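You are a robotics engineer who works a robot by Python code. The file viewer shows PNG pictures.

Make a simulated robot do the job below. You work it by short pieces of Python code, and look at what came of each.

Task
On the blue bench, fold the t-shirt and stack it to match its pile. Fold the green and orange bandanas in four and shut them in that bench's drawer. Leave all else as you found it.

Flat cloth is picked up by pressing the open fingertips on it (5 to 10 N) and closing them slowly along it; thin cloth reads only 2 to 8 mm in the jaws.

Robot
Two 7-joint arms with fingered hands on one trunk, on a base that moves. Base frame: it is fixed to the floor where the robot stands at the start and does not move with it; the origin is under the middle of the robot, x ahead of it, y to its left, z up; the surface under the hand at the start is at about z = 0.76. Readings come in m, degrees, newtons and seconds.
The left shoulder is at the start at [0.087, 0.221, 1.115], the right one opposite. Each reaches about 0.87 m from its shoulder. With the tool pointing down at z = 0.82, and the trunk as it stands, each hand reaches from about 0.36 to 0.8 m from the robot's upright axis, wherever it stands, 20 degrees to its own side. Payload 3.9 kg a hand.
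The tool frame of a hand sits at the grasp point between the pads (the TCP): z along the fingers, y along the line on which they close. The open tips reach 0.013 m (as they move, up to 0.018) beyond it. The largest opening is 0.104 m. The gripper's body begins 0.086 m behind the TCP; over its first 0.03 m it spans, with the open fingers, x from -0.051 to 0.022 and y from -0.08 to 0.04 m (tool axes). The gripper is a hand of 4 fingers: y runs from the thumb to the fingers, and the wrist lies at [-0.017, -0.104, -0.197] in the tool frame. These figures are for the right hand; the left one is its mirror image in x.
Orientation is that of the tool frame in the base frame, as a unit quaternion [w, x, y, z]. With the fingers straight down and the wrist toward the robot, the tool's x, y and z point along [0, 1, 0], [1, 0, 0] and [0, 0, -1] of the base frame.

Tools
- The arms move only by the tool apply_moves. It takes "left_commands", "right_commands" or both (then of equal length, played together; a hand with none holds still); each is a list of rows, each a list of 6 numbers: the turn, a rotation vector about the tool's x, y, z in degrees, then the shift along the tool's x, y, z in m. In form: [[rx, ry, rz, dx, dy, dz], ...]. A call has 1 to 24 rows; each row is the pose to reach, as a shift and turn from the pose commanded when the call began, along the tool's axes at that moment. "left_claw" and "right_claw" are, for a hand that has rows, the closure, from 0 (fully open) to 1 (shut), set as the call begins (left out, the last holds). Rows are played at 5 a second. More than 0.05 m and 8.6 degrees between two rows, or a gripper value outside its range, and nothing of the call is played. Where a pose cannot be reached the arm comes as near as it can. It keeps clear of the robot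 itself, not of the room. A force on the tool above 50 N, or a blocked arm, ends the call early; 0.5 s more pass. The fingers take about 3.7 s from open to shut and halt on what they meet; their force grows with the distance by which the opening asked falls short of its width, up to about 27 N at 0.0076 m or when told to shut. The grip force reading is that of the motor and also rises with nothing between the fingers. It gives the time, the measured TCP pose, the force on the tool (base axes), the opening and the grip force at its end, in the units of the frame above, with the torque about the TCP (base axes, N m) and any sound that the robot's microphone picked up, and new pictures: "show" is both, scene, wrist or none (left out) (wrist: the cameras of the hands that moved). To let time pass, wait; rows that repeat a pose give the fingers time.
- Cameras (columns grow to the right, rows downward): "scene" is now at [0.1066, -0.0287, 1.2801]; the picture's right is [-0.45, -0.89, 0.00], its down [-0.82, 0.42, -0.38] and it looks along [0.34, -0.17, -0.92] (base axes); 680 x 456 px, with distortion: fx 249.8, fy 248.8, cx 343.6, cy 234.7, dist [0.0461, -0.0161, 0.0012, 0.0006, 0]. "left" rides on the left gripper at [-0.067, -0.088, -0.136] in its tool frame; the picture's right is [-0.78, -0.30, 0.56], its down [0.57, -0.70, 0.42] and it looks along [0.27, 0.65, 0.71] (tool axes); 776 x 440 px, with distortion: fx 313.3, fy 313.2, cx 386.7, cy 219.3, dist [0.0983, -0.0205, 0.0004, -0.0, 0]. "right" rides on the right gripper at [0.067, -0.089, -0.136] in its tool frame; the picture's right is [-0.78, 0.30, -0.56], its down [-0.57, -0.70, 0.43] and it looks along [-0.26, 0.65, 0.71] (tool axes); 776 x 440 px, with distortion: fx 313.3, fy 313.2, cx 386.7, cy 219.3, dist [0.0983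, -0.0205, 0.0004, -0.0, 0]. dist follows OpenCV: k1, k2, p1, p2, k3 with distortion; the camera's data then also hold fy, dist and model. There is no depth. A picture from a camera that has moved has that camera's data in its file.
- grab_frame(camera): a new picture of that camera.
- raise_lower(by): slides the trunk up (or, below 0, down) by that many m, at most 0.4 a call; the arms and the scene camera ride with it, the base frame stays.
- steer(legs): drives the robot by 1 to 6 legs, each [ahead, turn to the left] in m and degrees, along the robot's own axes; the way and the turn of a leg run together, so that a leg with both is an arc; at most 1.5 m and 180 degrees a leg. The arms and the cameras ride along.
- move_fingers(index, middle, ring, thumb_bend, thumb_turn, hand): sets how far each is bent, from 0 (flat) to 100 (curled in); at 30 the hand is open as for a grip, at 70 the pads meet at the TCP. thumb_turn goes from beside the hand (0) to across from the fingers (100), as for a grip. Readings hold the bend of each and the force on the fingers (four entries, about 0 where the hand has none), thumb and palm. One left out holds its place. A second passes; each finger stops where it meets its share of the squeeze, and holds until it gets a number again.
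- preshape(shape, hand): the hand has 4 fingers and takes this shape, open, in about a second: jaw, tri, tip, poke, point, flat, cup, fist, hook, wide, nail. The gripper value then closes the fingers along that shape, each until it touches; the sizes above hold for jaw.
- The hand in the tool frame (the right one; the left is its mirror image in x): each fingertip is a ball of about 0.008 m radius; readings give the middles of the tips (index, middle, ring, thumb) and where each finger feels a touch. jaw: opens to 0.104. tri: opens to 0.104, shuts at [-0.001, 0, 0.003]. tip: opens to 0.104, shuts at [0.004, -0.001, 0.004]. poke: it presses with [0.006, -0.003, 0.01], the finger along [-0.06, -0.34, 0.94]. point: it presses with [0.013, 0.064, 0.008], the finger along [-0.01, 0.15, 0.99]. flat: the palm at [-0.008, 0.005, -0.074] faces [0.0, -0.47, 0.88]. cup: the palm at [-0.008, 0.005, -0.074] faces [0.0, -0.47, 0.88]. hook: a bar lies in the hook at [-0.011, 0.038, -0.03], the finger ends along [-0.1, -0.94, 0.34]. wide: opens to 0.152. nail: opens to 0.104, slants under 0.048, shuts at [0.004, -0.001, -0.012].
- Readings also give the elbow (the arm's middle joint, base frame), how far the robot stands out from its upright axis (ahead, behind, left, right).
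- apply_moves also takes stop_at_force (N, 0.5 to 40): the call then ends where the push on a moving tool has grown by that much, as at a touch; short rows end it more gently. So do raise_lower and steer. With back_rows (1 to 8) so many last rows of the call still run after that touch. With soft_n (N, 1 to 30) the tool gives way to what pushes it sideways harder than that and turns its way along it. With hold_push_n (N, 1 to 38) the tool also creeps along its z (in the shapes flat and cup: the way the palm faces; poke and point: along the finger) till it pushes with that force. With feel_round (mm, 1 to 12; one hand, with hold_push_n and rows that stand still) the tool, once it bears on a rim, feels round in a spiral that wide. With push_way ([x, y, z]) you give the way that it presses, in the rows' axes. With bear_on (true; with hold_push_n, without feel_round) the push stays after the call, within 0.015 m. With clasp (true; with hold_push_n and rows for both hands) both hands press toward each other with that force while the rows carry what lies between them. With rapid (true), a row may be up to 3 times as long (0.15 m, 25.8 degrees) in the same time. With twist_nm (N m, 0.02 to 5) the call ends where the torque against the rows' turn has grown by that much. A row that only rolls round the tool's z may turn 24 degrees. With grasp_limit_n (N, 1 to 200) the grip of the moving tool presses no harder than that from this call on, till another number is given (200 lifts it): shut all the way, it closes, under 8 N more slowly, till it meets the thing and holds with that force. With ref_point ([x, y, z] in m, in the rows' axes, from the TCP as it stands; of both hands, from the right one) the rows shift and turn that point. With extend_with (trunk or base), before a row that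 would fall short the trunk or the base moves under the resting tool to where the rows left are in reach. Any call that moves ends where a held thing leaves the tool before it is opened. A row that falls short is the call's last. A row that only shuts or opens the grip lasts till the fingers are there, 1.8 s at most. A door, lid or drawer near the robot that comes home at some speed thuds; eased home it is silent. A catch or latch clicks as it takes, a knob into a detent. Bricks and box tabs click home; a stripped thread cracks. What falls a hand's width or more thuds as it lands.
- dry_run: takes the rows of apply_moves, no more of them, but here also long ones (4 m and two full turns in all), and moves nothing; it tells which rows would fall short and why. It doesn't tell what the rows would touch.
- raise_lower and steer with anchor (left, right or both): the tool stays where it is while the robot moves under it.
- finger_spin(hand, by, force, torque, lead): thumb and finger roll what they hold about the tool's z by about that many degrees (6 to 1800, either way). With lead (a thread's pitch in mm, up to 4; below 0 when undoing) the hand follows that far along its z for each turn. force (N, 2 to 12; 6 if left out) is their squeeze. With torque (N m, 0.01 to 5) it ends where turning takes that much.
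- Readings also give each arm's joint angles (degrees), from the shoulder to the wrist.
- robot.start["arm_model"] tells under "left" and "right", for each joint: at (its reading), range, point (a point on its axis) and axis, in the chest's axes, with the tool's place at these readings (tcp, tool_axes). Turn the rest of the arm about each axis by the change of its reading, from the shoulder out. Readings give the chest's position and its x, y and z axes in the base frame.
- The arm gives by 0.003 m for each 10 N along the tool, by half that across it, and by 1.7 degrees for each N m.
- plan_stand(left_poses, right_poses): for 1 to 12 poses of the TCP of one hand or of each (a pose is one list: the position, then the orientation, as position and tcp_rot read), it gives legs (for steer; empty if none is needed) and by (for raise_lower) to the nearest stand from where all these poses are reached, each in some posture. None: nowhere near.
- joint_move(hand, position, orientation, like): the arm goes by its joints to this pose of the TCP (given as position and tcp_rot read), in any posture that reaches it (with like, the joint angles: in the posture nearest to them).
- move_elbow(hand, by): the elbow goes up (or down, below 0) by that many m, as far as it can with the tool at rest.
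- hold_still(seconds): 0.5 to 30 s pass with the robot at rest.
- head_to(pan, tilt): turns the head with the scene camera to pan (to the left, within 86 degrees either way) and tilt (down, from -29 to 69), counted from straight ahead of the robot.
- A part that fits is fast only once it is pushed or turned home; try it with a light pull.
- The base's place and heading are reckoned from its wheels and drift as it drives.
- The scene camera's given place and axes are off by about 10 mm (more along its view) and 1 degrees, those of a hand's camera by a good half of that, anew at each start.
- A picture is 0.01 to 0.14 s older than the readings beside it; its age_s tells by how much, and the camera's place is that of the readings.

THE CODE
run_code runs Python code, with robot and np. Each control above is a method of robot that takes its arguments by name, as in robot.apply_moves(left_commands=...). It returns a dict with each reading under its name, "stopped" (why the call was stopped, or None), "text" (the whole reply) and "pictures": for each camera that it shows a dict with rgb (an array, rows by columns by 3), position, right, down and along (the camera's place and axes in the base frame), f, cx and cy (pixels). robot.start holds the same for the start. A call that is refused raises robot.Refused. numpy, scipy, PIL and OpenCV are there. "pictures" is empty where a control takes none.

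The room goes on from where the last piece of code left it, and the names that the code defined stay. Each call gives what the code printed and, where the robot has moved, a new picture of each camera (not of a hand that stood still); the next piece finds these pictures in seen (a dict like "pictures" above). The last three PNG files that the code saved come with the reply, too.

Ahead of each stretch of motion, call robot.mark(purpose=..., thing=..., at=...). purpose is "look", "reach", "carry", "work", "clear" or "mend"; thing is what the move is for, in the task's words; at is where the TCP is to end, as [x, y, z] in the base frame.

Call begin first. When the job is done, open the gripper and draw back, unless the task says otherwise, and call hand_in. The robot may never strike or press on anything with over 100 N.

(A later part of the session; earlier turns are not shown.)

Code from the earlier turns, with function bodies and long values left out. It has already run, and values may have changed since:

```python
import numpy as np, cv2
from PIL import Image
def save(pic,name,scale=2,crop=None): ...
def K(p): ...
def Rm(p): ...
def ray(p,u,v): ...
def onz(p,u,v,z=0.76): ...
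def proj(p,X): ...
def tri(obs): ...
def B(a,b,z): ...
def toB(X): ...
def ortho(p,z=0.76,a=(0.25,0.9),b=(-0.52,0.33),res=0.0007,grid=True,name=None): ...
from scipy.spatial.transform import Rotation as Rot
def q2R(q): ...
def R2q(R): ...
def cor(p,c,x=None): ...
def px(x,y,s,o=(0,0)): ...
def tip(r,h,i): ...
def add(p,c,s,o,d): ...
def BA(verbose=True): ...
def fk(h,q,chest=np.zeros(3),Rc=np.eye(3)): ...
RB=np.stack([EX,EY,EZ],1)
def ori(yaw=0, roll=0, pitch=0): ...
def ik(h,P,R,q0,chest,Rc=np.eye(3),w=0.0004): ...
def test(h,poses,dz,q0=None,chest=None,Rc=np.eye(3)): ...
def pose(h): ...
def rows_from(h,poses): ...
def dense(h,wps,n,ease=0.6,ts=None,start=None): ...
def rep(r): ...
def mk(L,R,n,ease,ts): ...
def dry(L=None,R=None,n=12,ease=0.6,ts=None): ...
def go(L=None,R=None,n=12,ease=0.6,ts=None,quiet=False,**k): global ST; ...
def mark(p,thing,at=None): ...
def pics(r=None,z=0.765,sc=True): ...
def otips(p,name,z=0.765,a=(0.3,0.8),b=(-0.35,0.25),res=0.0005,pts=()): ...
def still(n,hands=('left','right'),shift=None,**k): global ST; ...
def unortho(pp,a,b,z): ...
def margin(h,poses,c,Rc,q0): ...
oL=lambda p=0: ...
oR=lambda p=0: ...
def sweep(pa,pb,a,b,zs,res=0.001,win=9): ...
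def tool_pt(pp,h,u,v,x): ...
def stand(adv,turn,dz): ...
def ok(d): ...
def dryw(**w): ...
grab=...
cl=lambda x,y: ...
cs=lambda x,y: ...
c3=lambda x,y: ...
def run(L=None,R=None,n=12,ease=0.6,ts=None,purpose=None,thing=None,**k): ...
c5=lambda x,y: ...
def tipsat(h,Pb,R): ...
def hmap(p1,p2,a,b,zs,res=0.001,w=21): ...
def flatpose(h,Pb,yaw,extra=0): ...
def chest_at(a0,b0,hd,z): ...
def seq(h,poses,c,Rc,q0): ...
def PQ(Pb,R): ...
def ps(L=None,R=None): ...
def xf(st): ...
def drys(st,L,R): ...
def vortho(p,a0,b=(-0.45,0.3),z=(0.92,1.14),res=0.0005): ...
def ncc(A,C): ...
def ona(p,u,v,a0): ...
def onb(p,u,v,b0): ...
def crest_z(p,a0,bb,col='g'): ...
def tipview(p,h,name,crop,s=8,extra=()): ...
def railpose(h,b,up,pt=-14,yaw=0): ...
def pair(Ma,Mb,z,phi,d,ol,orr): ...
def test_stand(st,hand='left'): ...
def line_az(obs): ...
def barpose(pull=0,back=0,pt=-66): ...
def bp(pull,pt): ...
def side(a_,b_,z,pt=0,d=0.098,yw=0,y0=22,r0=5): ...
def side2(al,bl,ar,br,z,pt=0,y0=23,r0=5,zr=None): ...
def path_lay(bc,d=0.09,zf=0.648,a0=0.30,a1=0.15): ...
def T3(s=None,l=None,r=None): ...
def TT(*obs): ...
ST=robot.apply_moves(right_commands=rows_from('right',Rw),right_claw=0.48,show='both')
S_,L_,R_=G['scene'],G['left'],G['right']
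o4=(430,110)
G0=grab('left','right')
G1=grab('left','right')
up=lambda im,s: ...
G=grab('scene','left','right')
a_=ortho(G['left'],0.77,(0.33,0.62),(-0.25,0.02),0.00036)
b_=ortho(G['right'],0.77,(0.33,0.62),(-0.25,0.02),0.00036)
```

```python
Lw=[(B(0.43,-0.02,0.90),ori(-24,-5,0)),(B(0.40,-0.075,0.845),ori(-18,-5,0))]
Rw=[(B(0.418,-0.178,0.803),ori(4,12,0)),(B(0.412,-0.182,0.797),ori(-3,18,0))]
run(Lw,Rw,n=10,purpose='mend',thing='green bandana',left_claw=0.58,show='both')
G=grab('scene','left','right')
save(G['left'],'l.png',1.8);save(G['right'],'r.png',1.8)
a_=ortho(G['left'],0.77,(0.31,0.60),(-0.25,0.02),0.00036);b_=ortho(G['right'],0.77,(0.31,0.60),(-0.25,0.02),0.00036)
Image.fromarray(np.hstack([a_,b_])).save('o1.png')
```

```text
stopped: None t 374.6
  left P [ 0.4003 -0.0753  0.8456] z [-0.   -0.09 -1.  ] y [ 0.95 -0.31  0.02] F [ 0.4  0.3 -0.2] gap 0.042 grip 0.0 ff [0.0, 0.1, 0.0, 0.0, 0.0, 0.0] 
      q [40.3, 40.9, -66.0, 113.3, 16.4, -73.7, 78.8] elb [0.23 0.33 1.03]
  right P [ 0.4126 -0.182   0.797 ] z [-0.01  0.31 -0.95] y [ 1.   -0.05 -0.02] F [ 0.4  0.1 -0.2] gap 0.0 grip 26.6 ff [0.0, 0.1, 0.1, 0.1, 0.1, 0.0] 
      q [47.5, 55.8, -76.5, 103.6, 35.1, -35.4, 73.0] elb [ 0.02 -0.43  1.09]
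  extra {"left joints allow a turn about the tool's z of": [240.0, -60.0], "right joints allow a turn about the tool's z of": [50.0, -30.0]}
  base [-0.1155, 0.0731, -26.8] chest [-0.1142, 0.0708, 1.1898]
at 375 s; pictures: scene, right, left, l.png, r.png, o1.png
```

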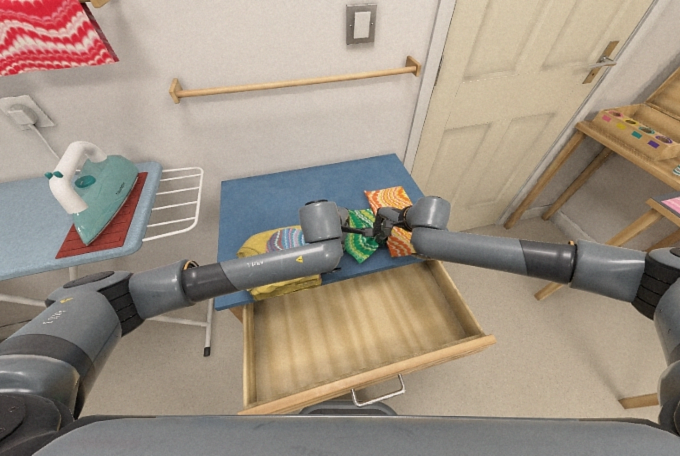

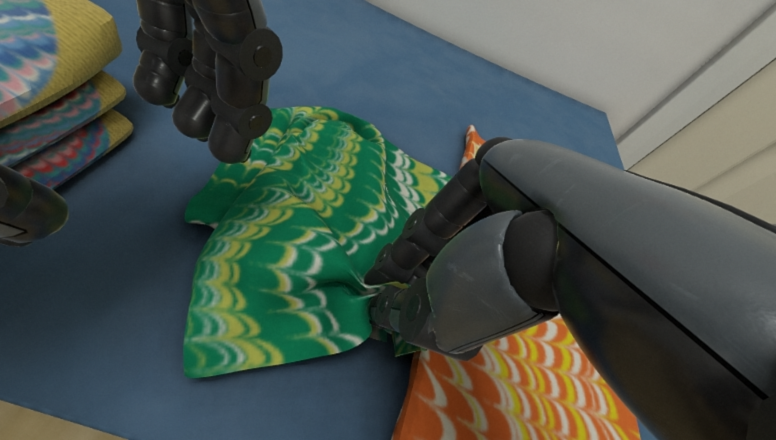

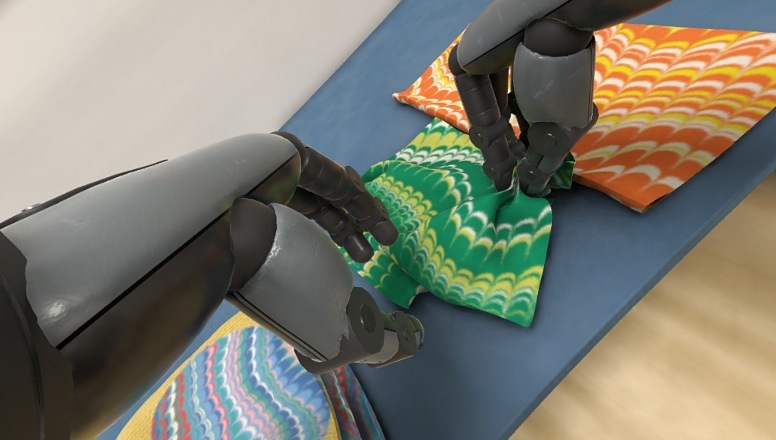

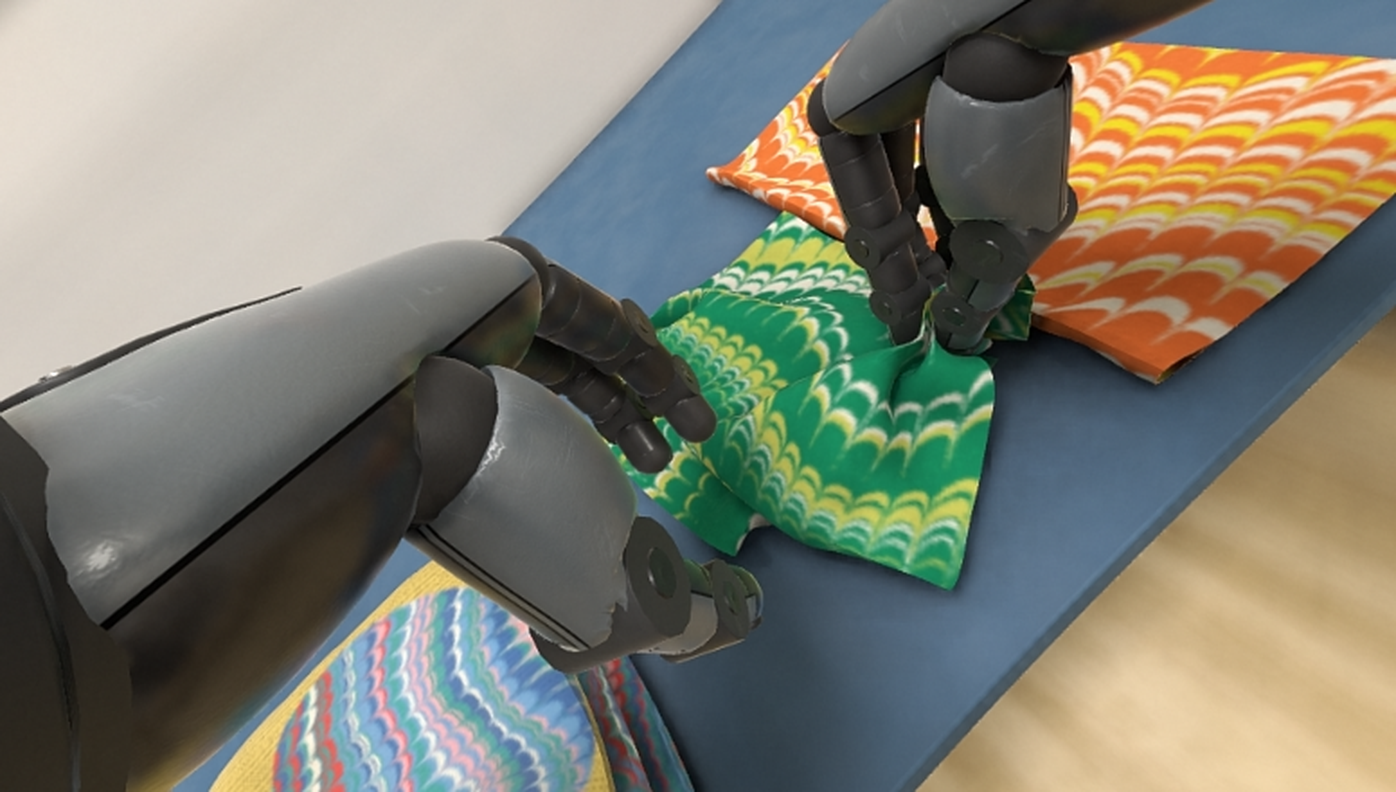

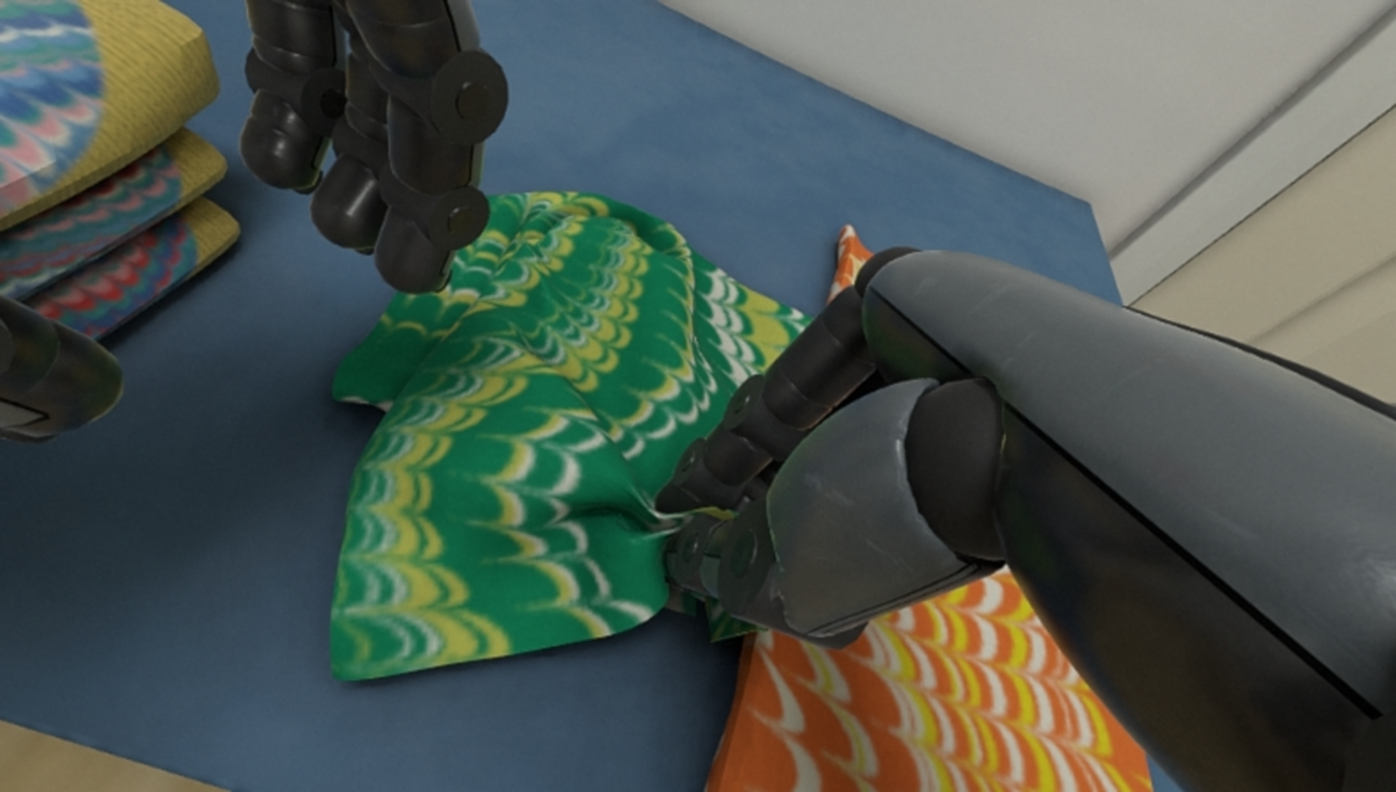

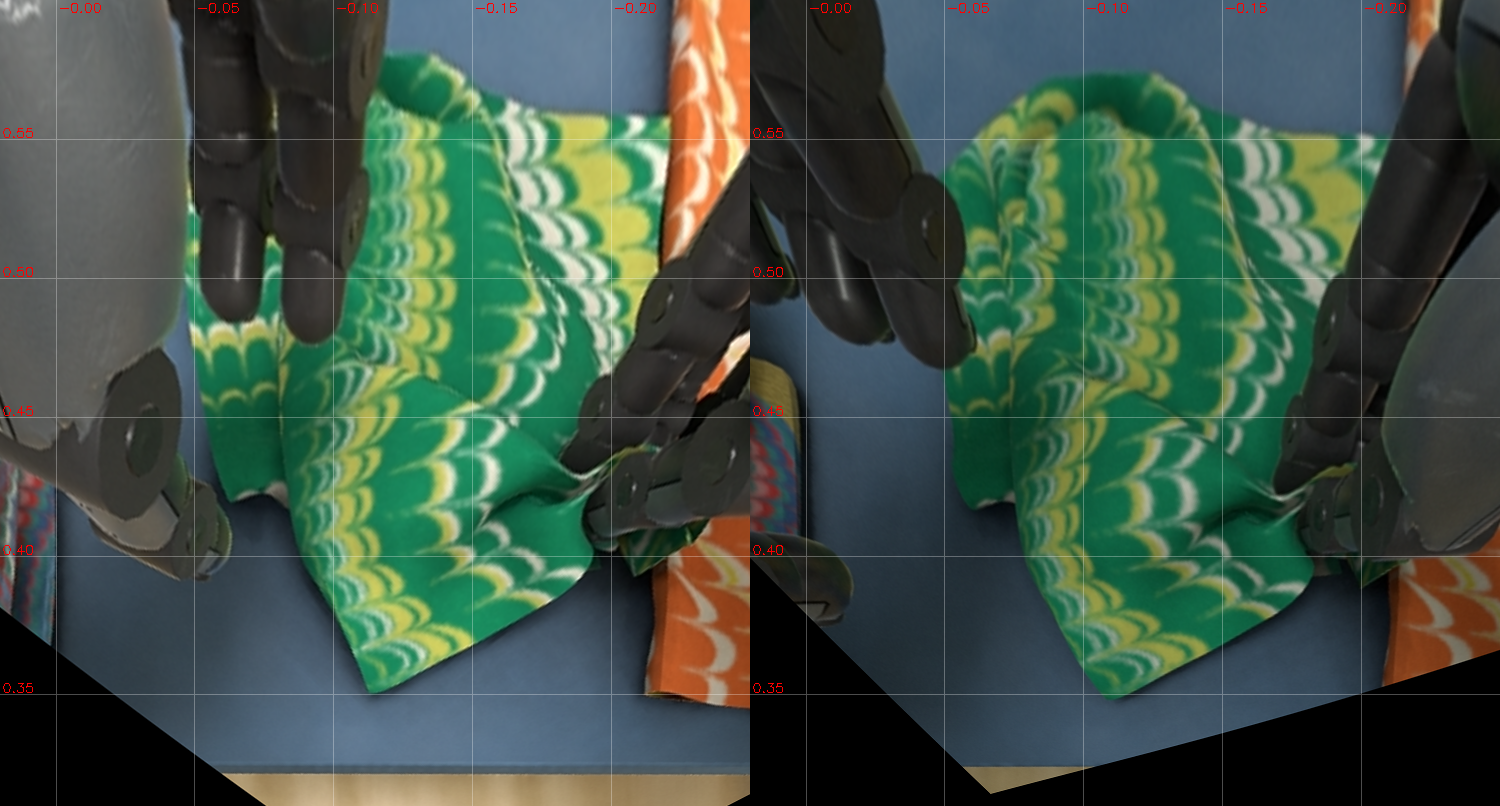

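```python
def orip(psi,yaw,roll,pitch=0):
    return RB@Rot.from_euler('z',psi,degrees=True).as_matrix()@RB.T@ori(yaw,roll,pitch)
camL=np.array([-0.067,-0.088,-0.136]);camR=np.array([0.067,-0.089,-0.136])
for (yr,rr,pr) in [(-10,25,0),(-10,30,0),(-10,25,15),(-15,25,20),(0,25,10),(-15,35,10)]:
    PR=B(0.417,-0.186,0.803);RR=orip(25,yr,rr,pr)
    PL=B(0.394,-0.1135,0.774);RL=orip(25,-12,-6)
    d=np.linalg.norm(PR+RR@camR-PL-RL@camL)
    print((yr,rr,pr),'cam dist %.3f'%d,end=' ')
    dryw(left=[(B(0.397,-0.095,0.835),ori(-5,-5,0)),(PL+B(0,0,0.03),RL),(PL,RL)],right=[(PR,RR)]*3)
```

```text
(-10, 25, 0) cam dist 0.055 every row is in reach
(-10, 30, 0) cam dist 0.064 every row is in reach
(-10, 25, 15) cam dist 0.088 every row is in reach
(-15, 25, 20) cam dist 0.104 every row is in reach
(0, 25, 10) cam dist 0.072 every row is in reach
(-15, 35, 10) cam dist 0.092 every row is in reach
at 376 s; pictures: scene
```

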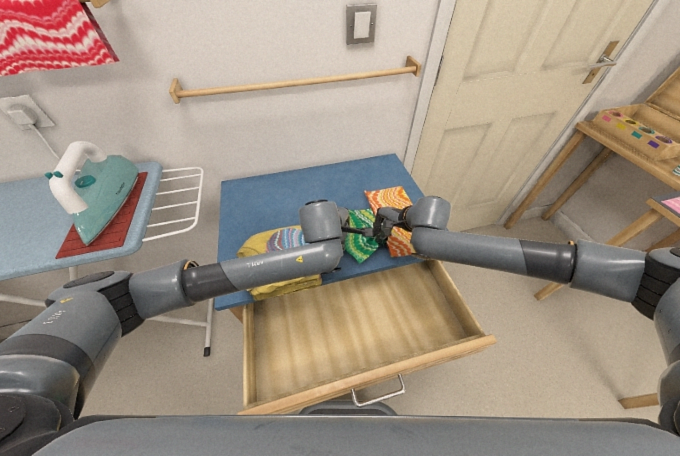

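```python
PR=B(0.417,-0.186,0.802);RR=orip(25,-15,28,12)
PL=B(0.394,-0.1135,0.80);RL=orip(25,-12,-6)
run([(B(0.397,-0.092,0.837),ori(-4,-5,0)),(PL,RL)],[(PR,RR),(PR,RR)],n=10,ts=[0.55,1],purpose='mend',thing='green bandana',show='both')
G=grab('scene','left','right')
save(G['left'],'l.png',1.8);save(G['right'],'r.png',1.8)
otips(G['left'],'o1.png',z=0.772,a=(0.31,0.52),b=(-0.23,-0.01),res=0.00025)
```

```text
stopped: None t 378.3
  left P [ 0.3937 -0.1132  0.8   ] z [ 0.05 -0.1  -0.99] y [0.97 0.23 0.02] F [ 0.5  0.3 -0.2] gap 0.042 grip 0.1 ff [0.0, 0.1, 0.0, 0.0, 0.0, 0.1] 
      q [40.8, 21.3, -69.8, 95.5, 6.5, -92.3, 106.4] elb [0.22 0.24 0.99]
  right P [ 0.4165 -0.1859  0.8017] z [-0.37  0.35 -0.86] y [ 0.93  0.18 -0.32] F [ 0.7  0.4 -0.3] gap 0.0 grip 27.4 ff [0.0, 0.0, 0.1, 0.0, 0.0, 0.0] 
      q [64.2, 49.9, -81.5, 87.3, 92.1, -43.6, 29.9] elb [ 0.09 -0.4   1.14]
  extra {"left joints allow a turn about the tool's z of": [100.0, -20.0], "right joints allow a turn about the tool's z of": [110.0, -60.0]}
  base [-0.1155, 0.0731, -26.8] chest [-0.1142, 0.071, 1.1896]
at 378 s; pictures: scene, right, left, l.png, r.png, o1.png
```

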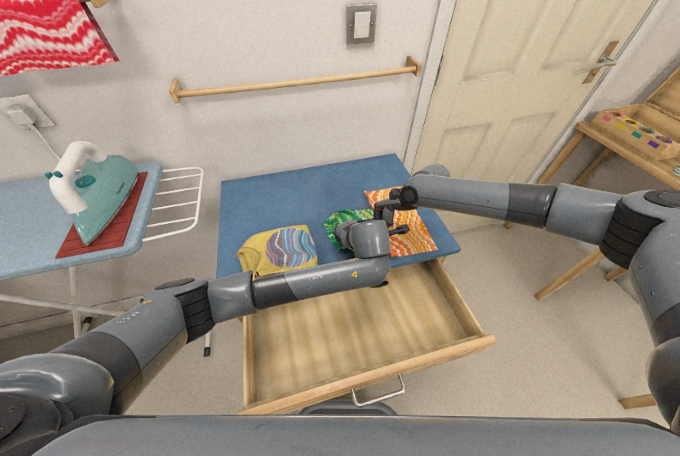

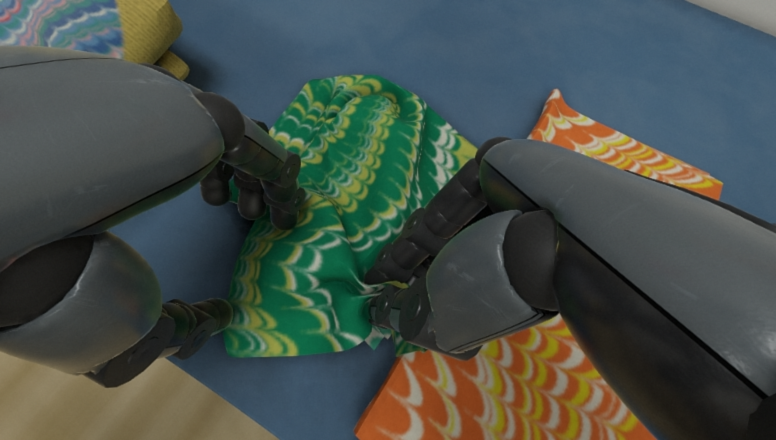

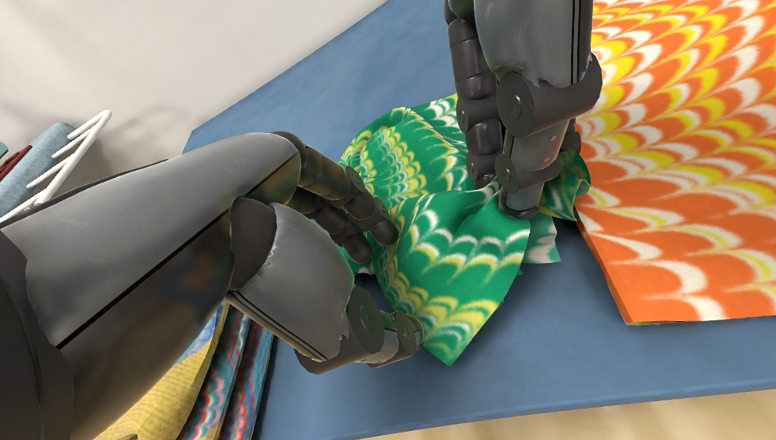

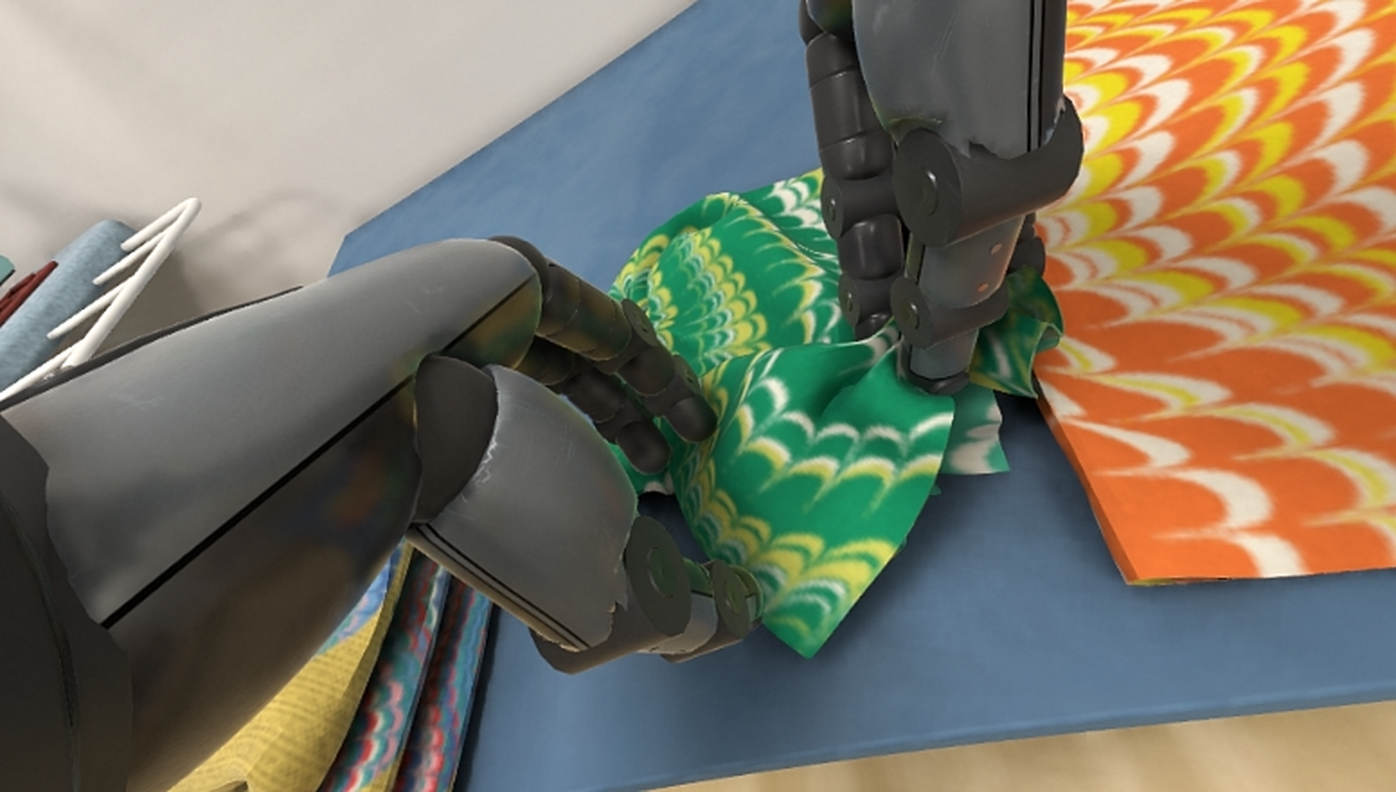

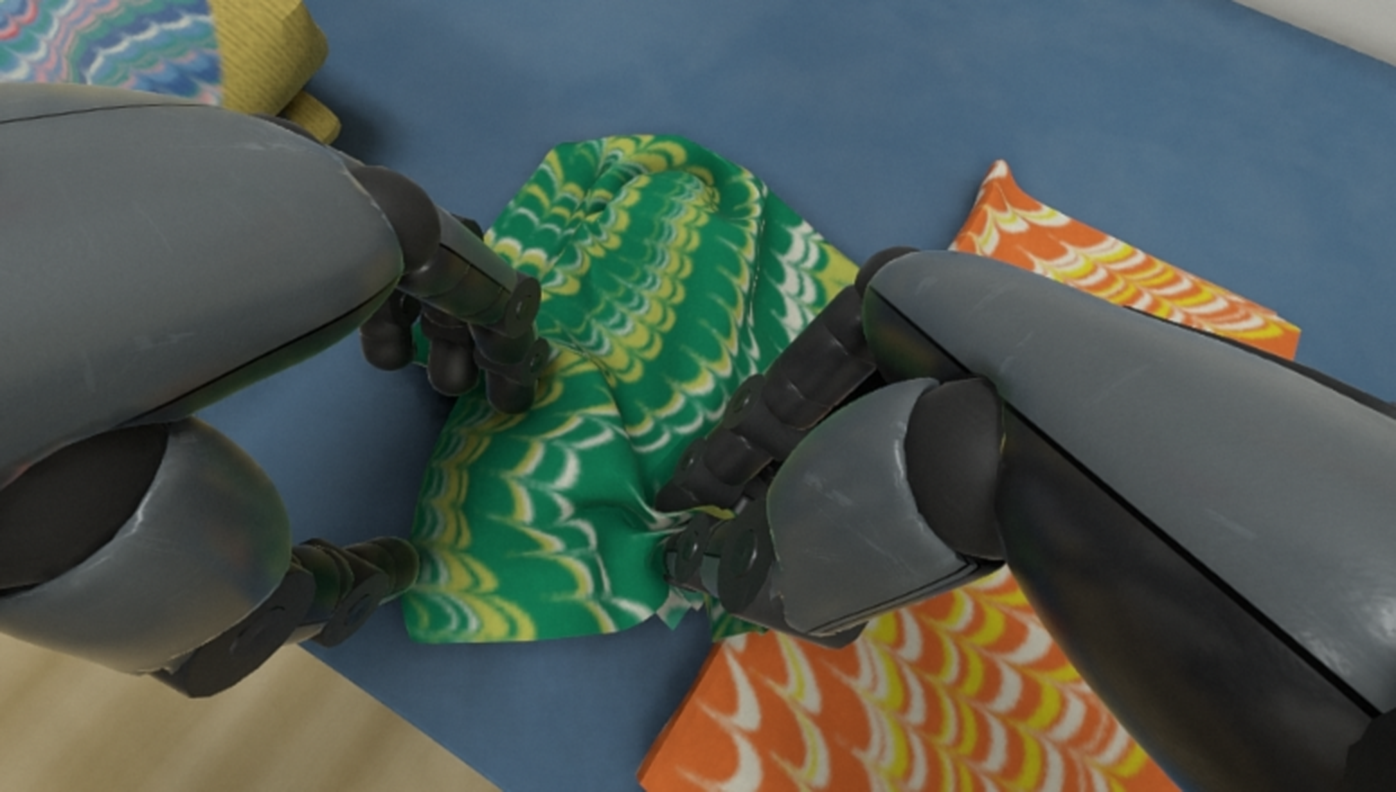

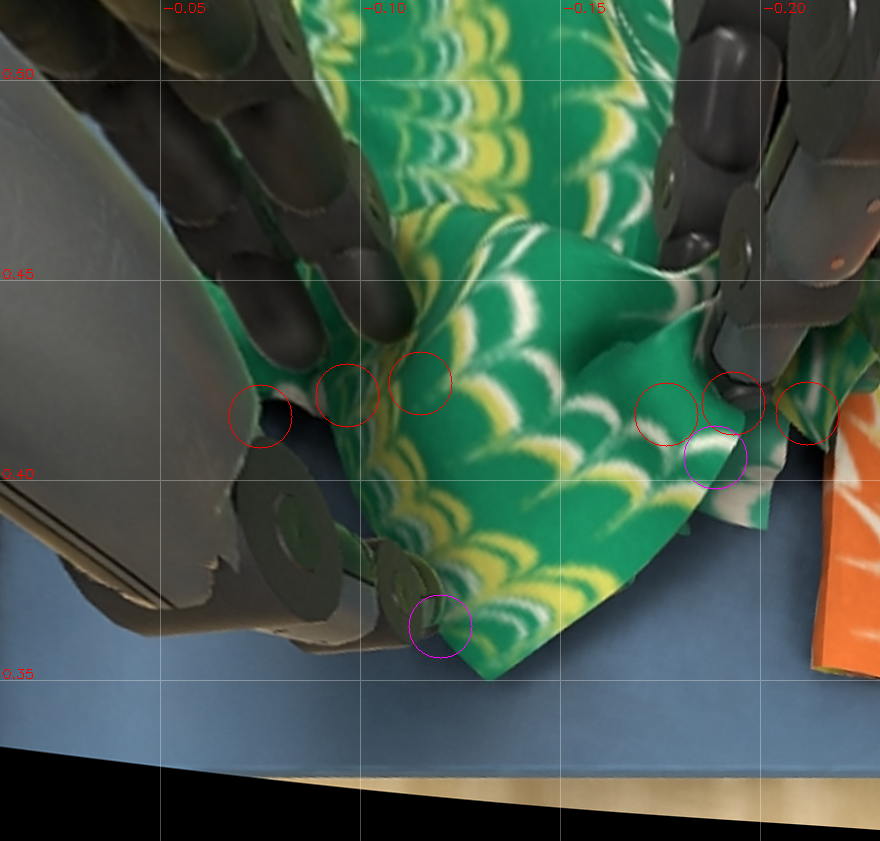

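```python
RL=orip(25,-10,-6)
run([(B(0.397,-0.122,0.797),RL),(B(0.398,-0.1225,0.781),RL)],None,n=4,purpose='mend',thing='green bandana')
still(5,hands=('left',),shift={'left':B(0,0,-0.004)},_m=2,hold_push_n=6.5,show='wrist')
G=grab('scene','left','right')
save(G['left'],'l.png',3.5,(290,140,620,400));save(G['right'],'r.png',3.5,(150,130,480,400))
```

```text
stopped: None t 379.5
  left P [ 0.3986 -0.123   0.7802] z [ 0.05 -0.09 -0.99] y [0.97 0.26 0.02] F [0.6 0.2 0. ] gap 0.042 grip 0.1 ff [0.0, 0.1, 0.0, 0.1, 0.0, 0.1] 
      q [41.0, 18.0, -70.6, 89.5, 5.8, -90.6, 108.2] elb [0.21 0.23 0.99]
  right P [ 0.4165 -0.186   0.8016] z [-0.37  0.34 -0.86] y [ 0.93  0.18 -0.32] F [ 0.9  0.6 -0.4] gap 0.0 grip 26.8 ff [0.1, 0.1, 0.0, 0.0, 0.1, 0.0] 
      q [64.2, 49.9, -81.5, 87.3, 92.0, -43.6, 30.0] elb [ 0.09 -0.4   1.14]
  extra {"left joints allow a turn about the tool's z of": [100.0, -30.0]}
  base [-0.1156, 0.0731, -26.8] chest [-0.1141, 0.0707, 1.1896]
stopped: None t 380.9
  left P [ 0.3989 -0.1237  0.7751] z [ 0.05 -0.1  -0.99] y [0.97 0.26 0.02] F [0.2 1.  7.5] gap 0.044 grip 0.1 ff [0.1, 0.3, 0.1, 0.0, 0.1, 0.0] 
      q [40.7, 17.7, -70.8, 88.6, 5.5, -89.5, 108.4] elb [0.21 0.22 0.98]
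  right P [ 0.4159 -0.1856  0.8019] z [-0.37  0.35 -0.86] y [ 0.93  0.18 -0.32] F [ 0.9  0.3 -0.2] gap 0.0 grip 26.8 ff [0.0, 0.0, 0.0, 0.0, 0.0, 0.0] 
      q [64.2, 49.9, -81.5, 87.3, 92.0, -43.6, 30.0] elb [ 0.09 -0.4   1.14]
  extra {'left_mean force': [0.64, 0.9, 7.72], 'right_mean force': [1.0, 0.14, -0.26], "left joints allow a turn about the tool's z of": [190.0, -40.0]}
  base [-0.1156, 0.0731, -26.8] chest [-0.115, 0.0713, 1.1894]
at 381 s; pictures: scene, left, l.png, r.png
```

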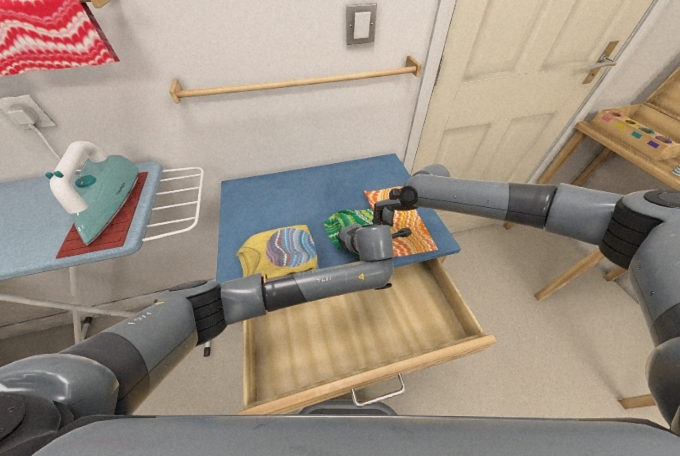

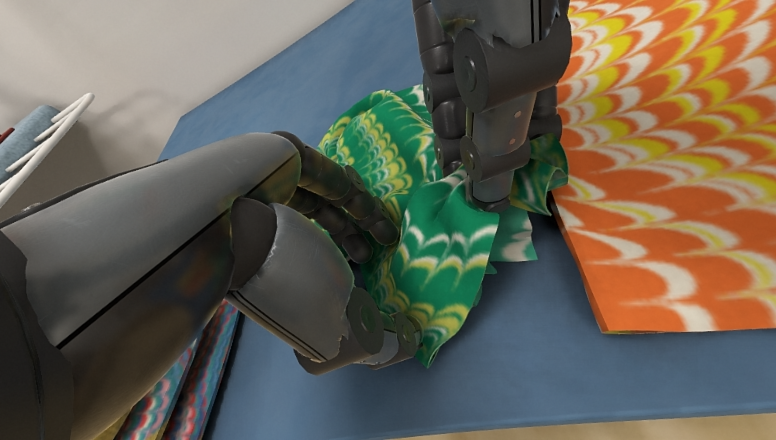

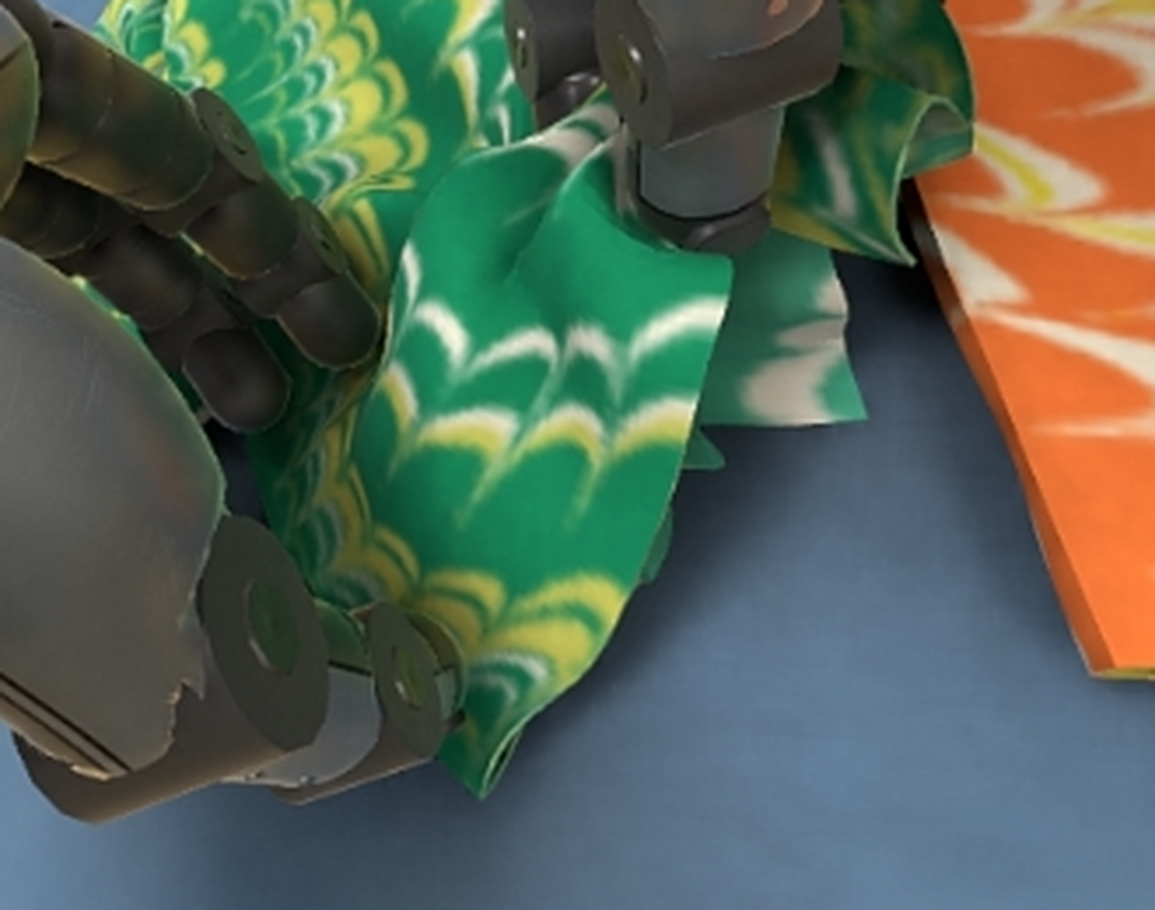

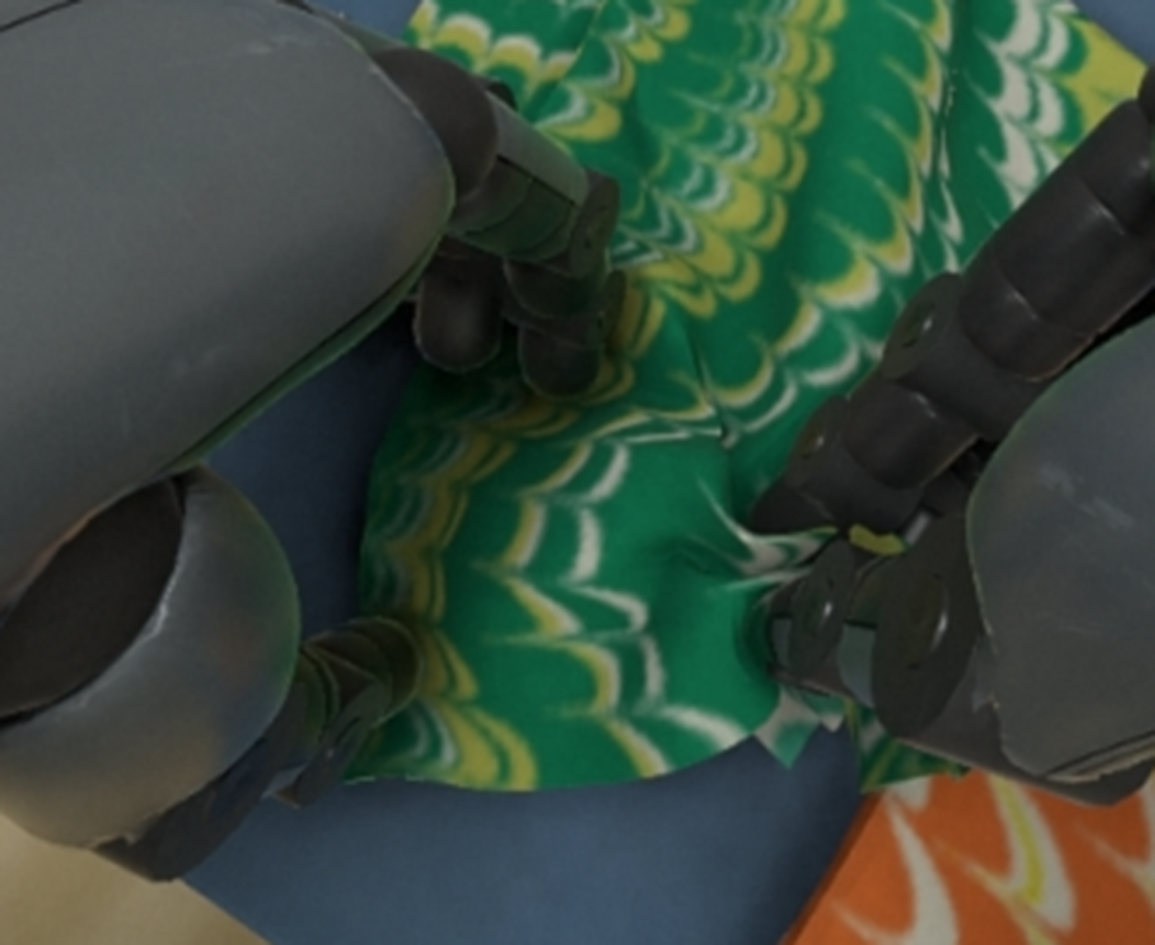

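```python
P,R=pose('left')
run([(P+B(-0.001,0.024,0),ori(3,-6,-1))],None,n=6,purpose='mend',thing='green bandana',hold_push_n=6.5,show='wrist')
G0=grab('left','right')
still(9,hands=('left',),hold_push_n=6.5,left_claw=1,show='wrist')
G1=grab('left','right')
print(ST['left_fingertips'],ST['left_bend'])
Image.fromarray(np.hstack([up(g['right']['rgb'][120:400,130:450],2.4) for g in (G0,G1)])).save('r.png')
Image.fromarray(np.hstack([up(g['left']['rgb'][140:400,310:630],2.4) for g in (G0,G1)])).save('l.png')
```

```text
stopped: None t 382.7
  left P [ 0.3979 -0.1021  0.7751] z [ 0.03 -0.11 -0.99] y [1.   0.05 0.02] F [-0.1 -2.8  7.3] gap 0.0434 grip 0.0 ff [0.0, 1.5, 0.0, 0.0, 0.0, 0.0] 
      q [38.6, 26.7, -71.4, 96.9, 5.7, -81.0, 99.9] elb [0.22 0.27 0.99]
  right P [ 0.4157 -0.1857  0.8016] z [-0.37  0.35 -0.86] y [ 0.93  0.18 -0.32] F [ 0.7  1.4 -0.7] gap 0.0 grip 26.9 ff [0.1, 0.1, 0.1, 0.1, 0.0, 0.1] 
      q [64.2, 49.9, -81.6, 87.3, 91.9, -43.5, 30.1] elb [ 0.09 -0.4   1.14]
  extra {'left_touch': [None, [0.016, 0.0254, 0.0122], None, None], "left joints allow a turn about the tool's z of": [90.0, -60.0]}
  base [-0.1156, 0.0731, -26.8] chest [-0.1151, 0.0708, 1.1894]
stopped: None t 387.0
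  left P [ 0.3977 -0.1008  0.7751] z [ 0.02 -0.11 -0.99] y [1.   0.05 0.02] F [ 0.4 -1.1  6.2] gap 0.0 grip 26.9 ff [0.0, 0.1, 0.0, 0.0, 0.0, 0.1] 
      q [38.6, 26.8, -71.3, 97.1, 6.0, -81.2, 99.8] elb [0.22 0.27 0.99]
  right P [ 0.4157 -0.1856  0.8017] z [-0.37  0.35 -0.86] y [ 0.93  0.18 -0.32] F [ 0.4  1.7 -1.1] gap 0.0 grip 26.9 ff [0.0, 0.0, 0.2, 0.0, 0.0, 0.0] 
      q [64.2, 49.9, -81.6, 87.3, 91.9, -43.5, 30.1] elb [ 0.09 -0.4   1.14]
  extra {'left_mean force': [0.25, -1.19, 6.18], 'right_mean force': [0.74, 1.58, -1.13], "left joints allow a turn about the tool's z of": [90.0, -60.0]}
  base [-0.1155, 0.0731, -26.8] chest [-0.1148, 0.0711, 1.1894]
[[-0.007, 0.005, 0.0043], [0.0111, 0.0042, 0.0025], [0.0286, 0.0002, 0.0], [0.0001, -0.0093, 0.0034]] [68.0, 71.0, 72.0, 70.0, 100.0]
at 387 s; pictures: scene, left, r.png, l.png
```

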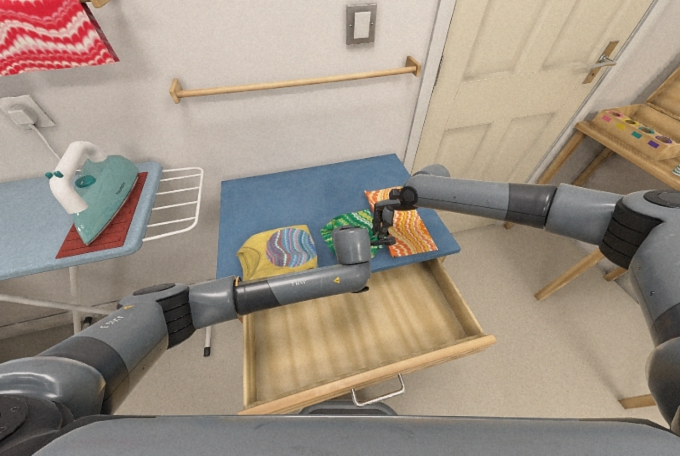

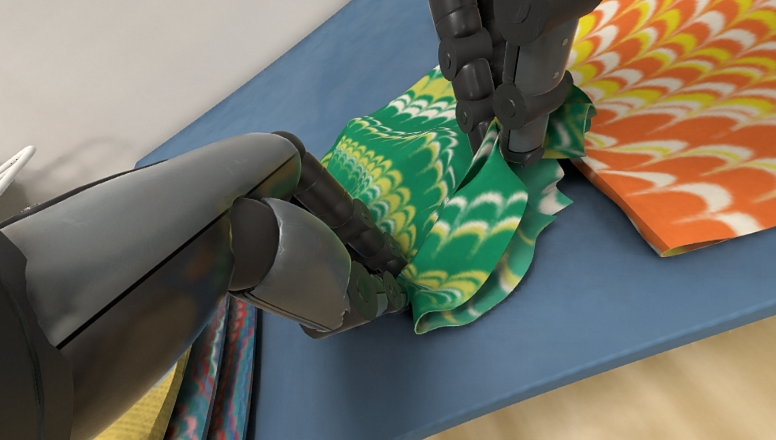

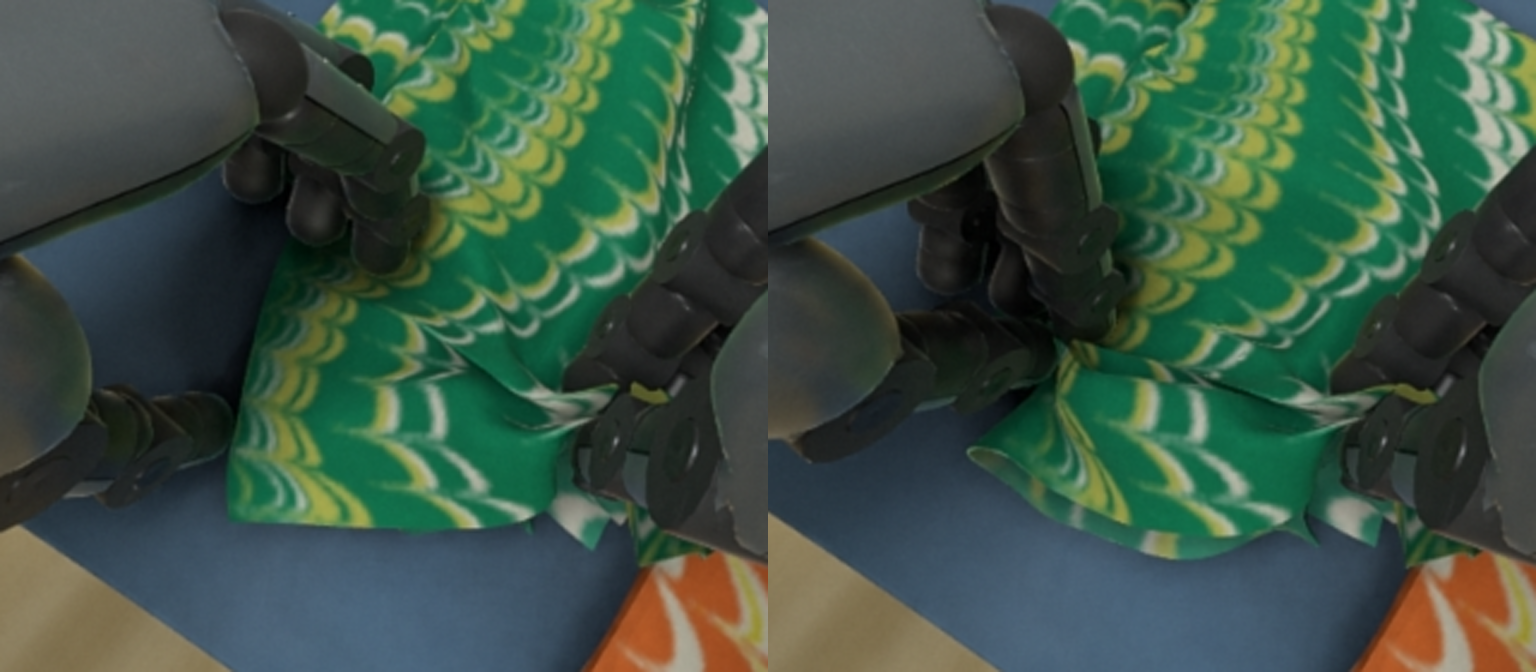

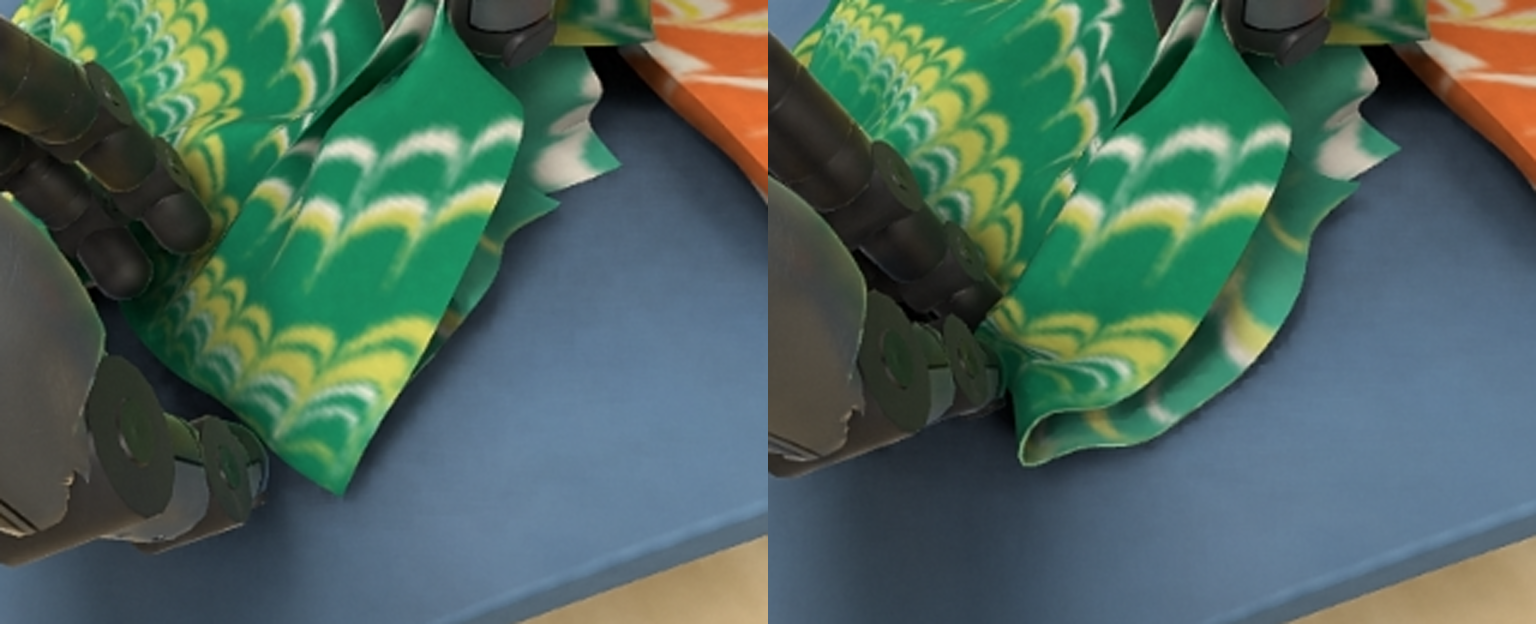

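```python
Lw=[(B(0.399,-0.105,0.80),ori(0,-6,-1)),(B(0.405,-0.098,0.86),ori(-12,-6,0))]
Rw=[(B(0.415,-0.184,0.808),orip(22,-11,26,11)),(B(0.412,-0.182,0.86),orip(8,8,18,4))]
run(Lw,Rw,n=10,ts=[0.4,1],purpose='mend',thing='green bandana',show='both')
G=grab('scene','left','right')
save(G['left'],'l.png',1.8);save(G['right'],'r.png',1.8)
```

```text
stopped: None t 389.5
  left P [ 0.4049 -0.0967  0.8557] z [-0.01 -0.1  -1.  ] y [ 0.98 -0.21  0.01] F [ 0.4  0.1 -0.3] gap 0.0 grip 26.6 ff [0.0, 0.0, 0.0, 0.0, 0.0, 0.1] 
      q [43.1, 35.6, -65.9, 109.9, 16.5, -79.5, 83.8] elb [0.24 0.3  1.02]
  right P [ 0.4124 -0.1822  0.8607] z [-0.11  0.3  -0.95] y [ 0.96  0.27 -0.02] F [ 0.5 -0.1  0. ] gap 0.0 grip 26.5 ff [0.0, 0.0, 0.0, 0.0, 0.0, 0.1] 
      q [63.1, 62.6, -81.7, 106.5, 71.9, -30.5, 38.6] elb [ 0.04 -0.44  1.16]
  extra {"left joints allow a turn about the tool's z of": [240.0, -60.0], "right joints allow a turn about the tool's z of": [50.0, 0.0]}
  base [-0.1156, 0.0731, -26.8] chest [-0.1141, 0.0708, 1.1894]
at 389 s; pictures: scene, right, left, l.png, r.png
```

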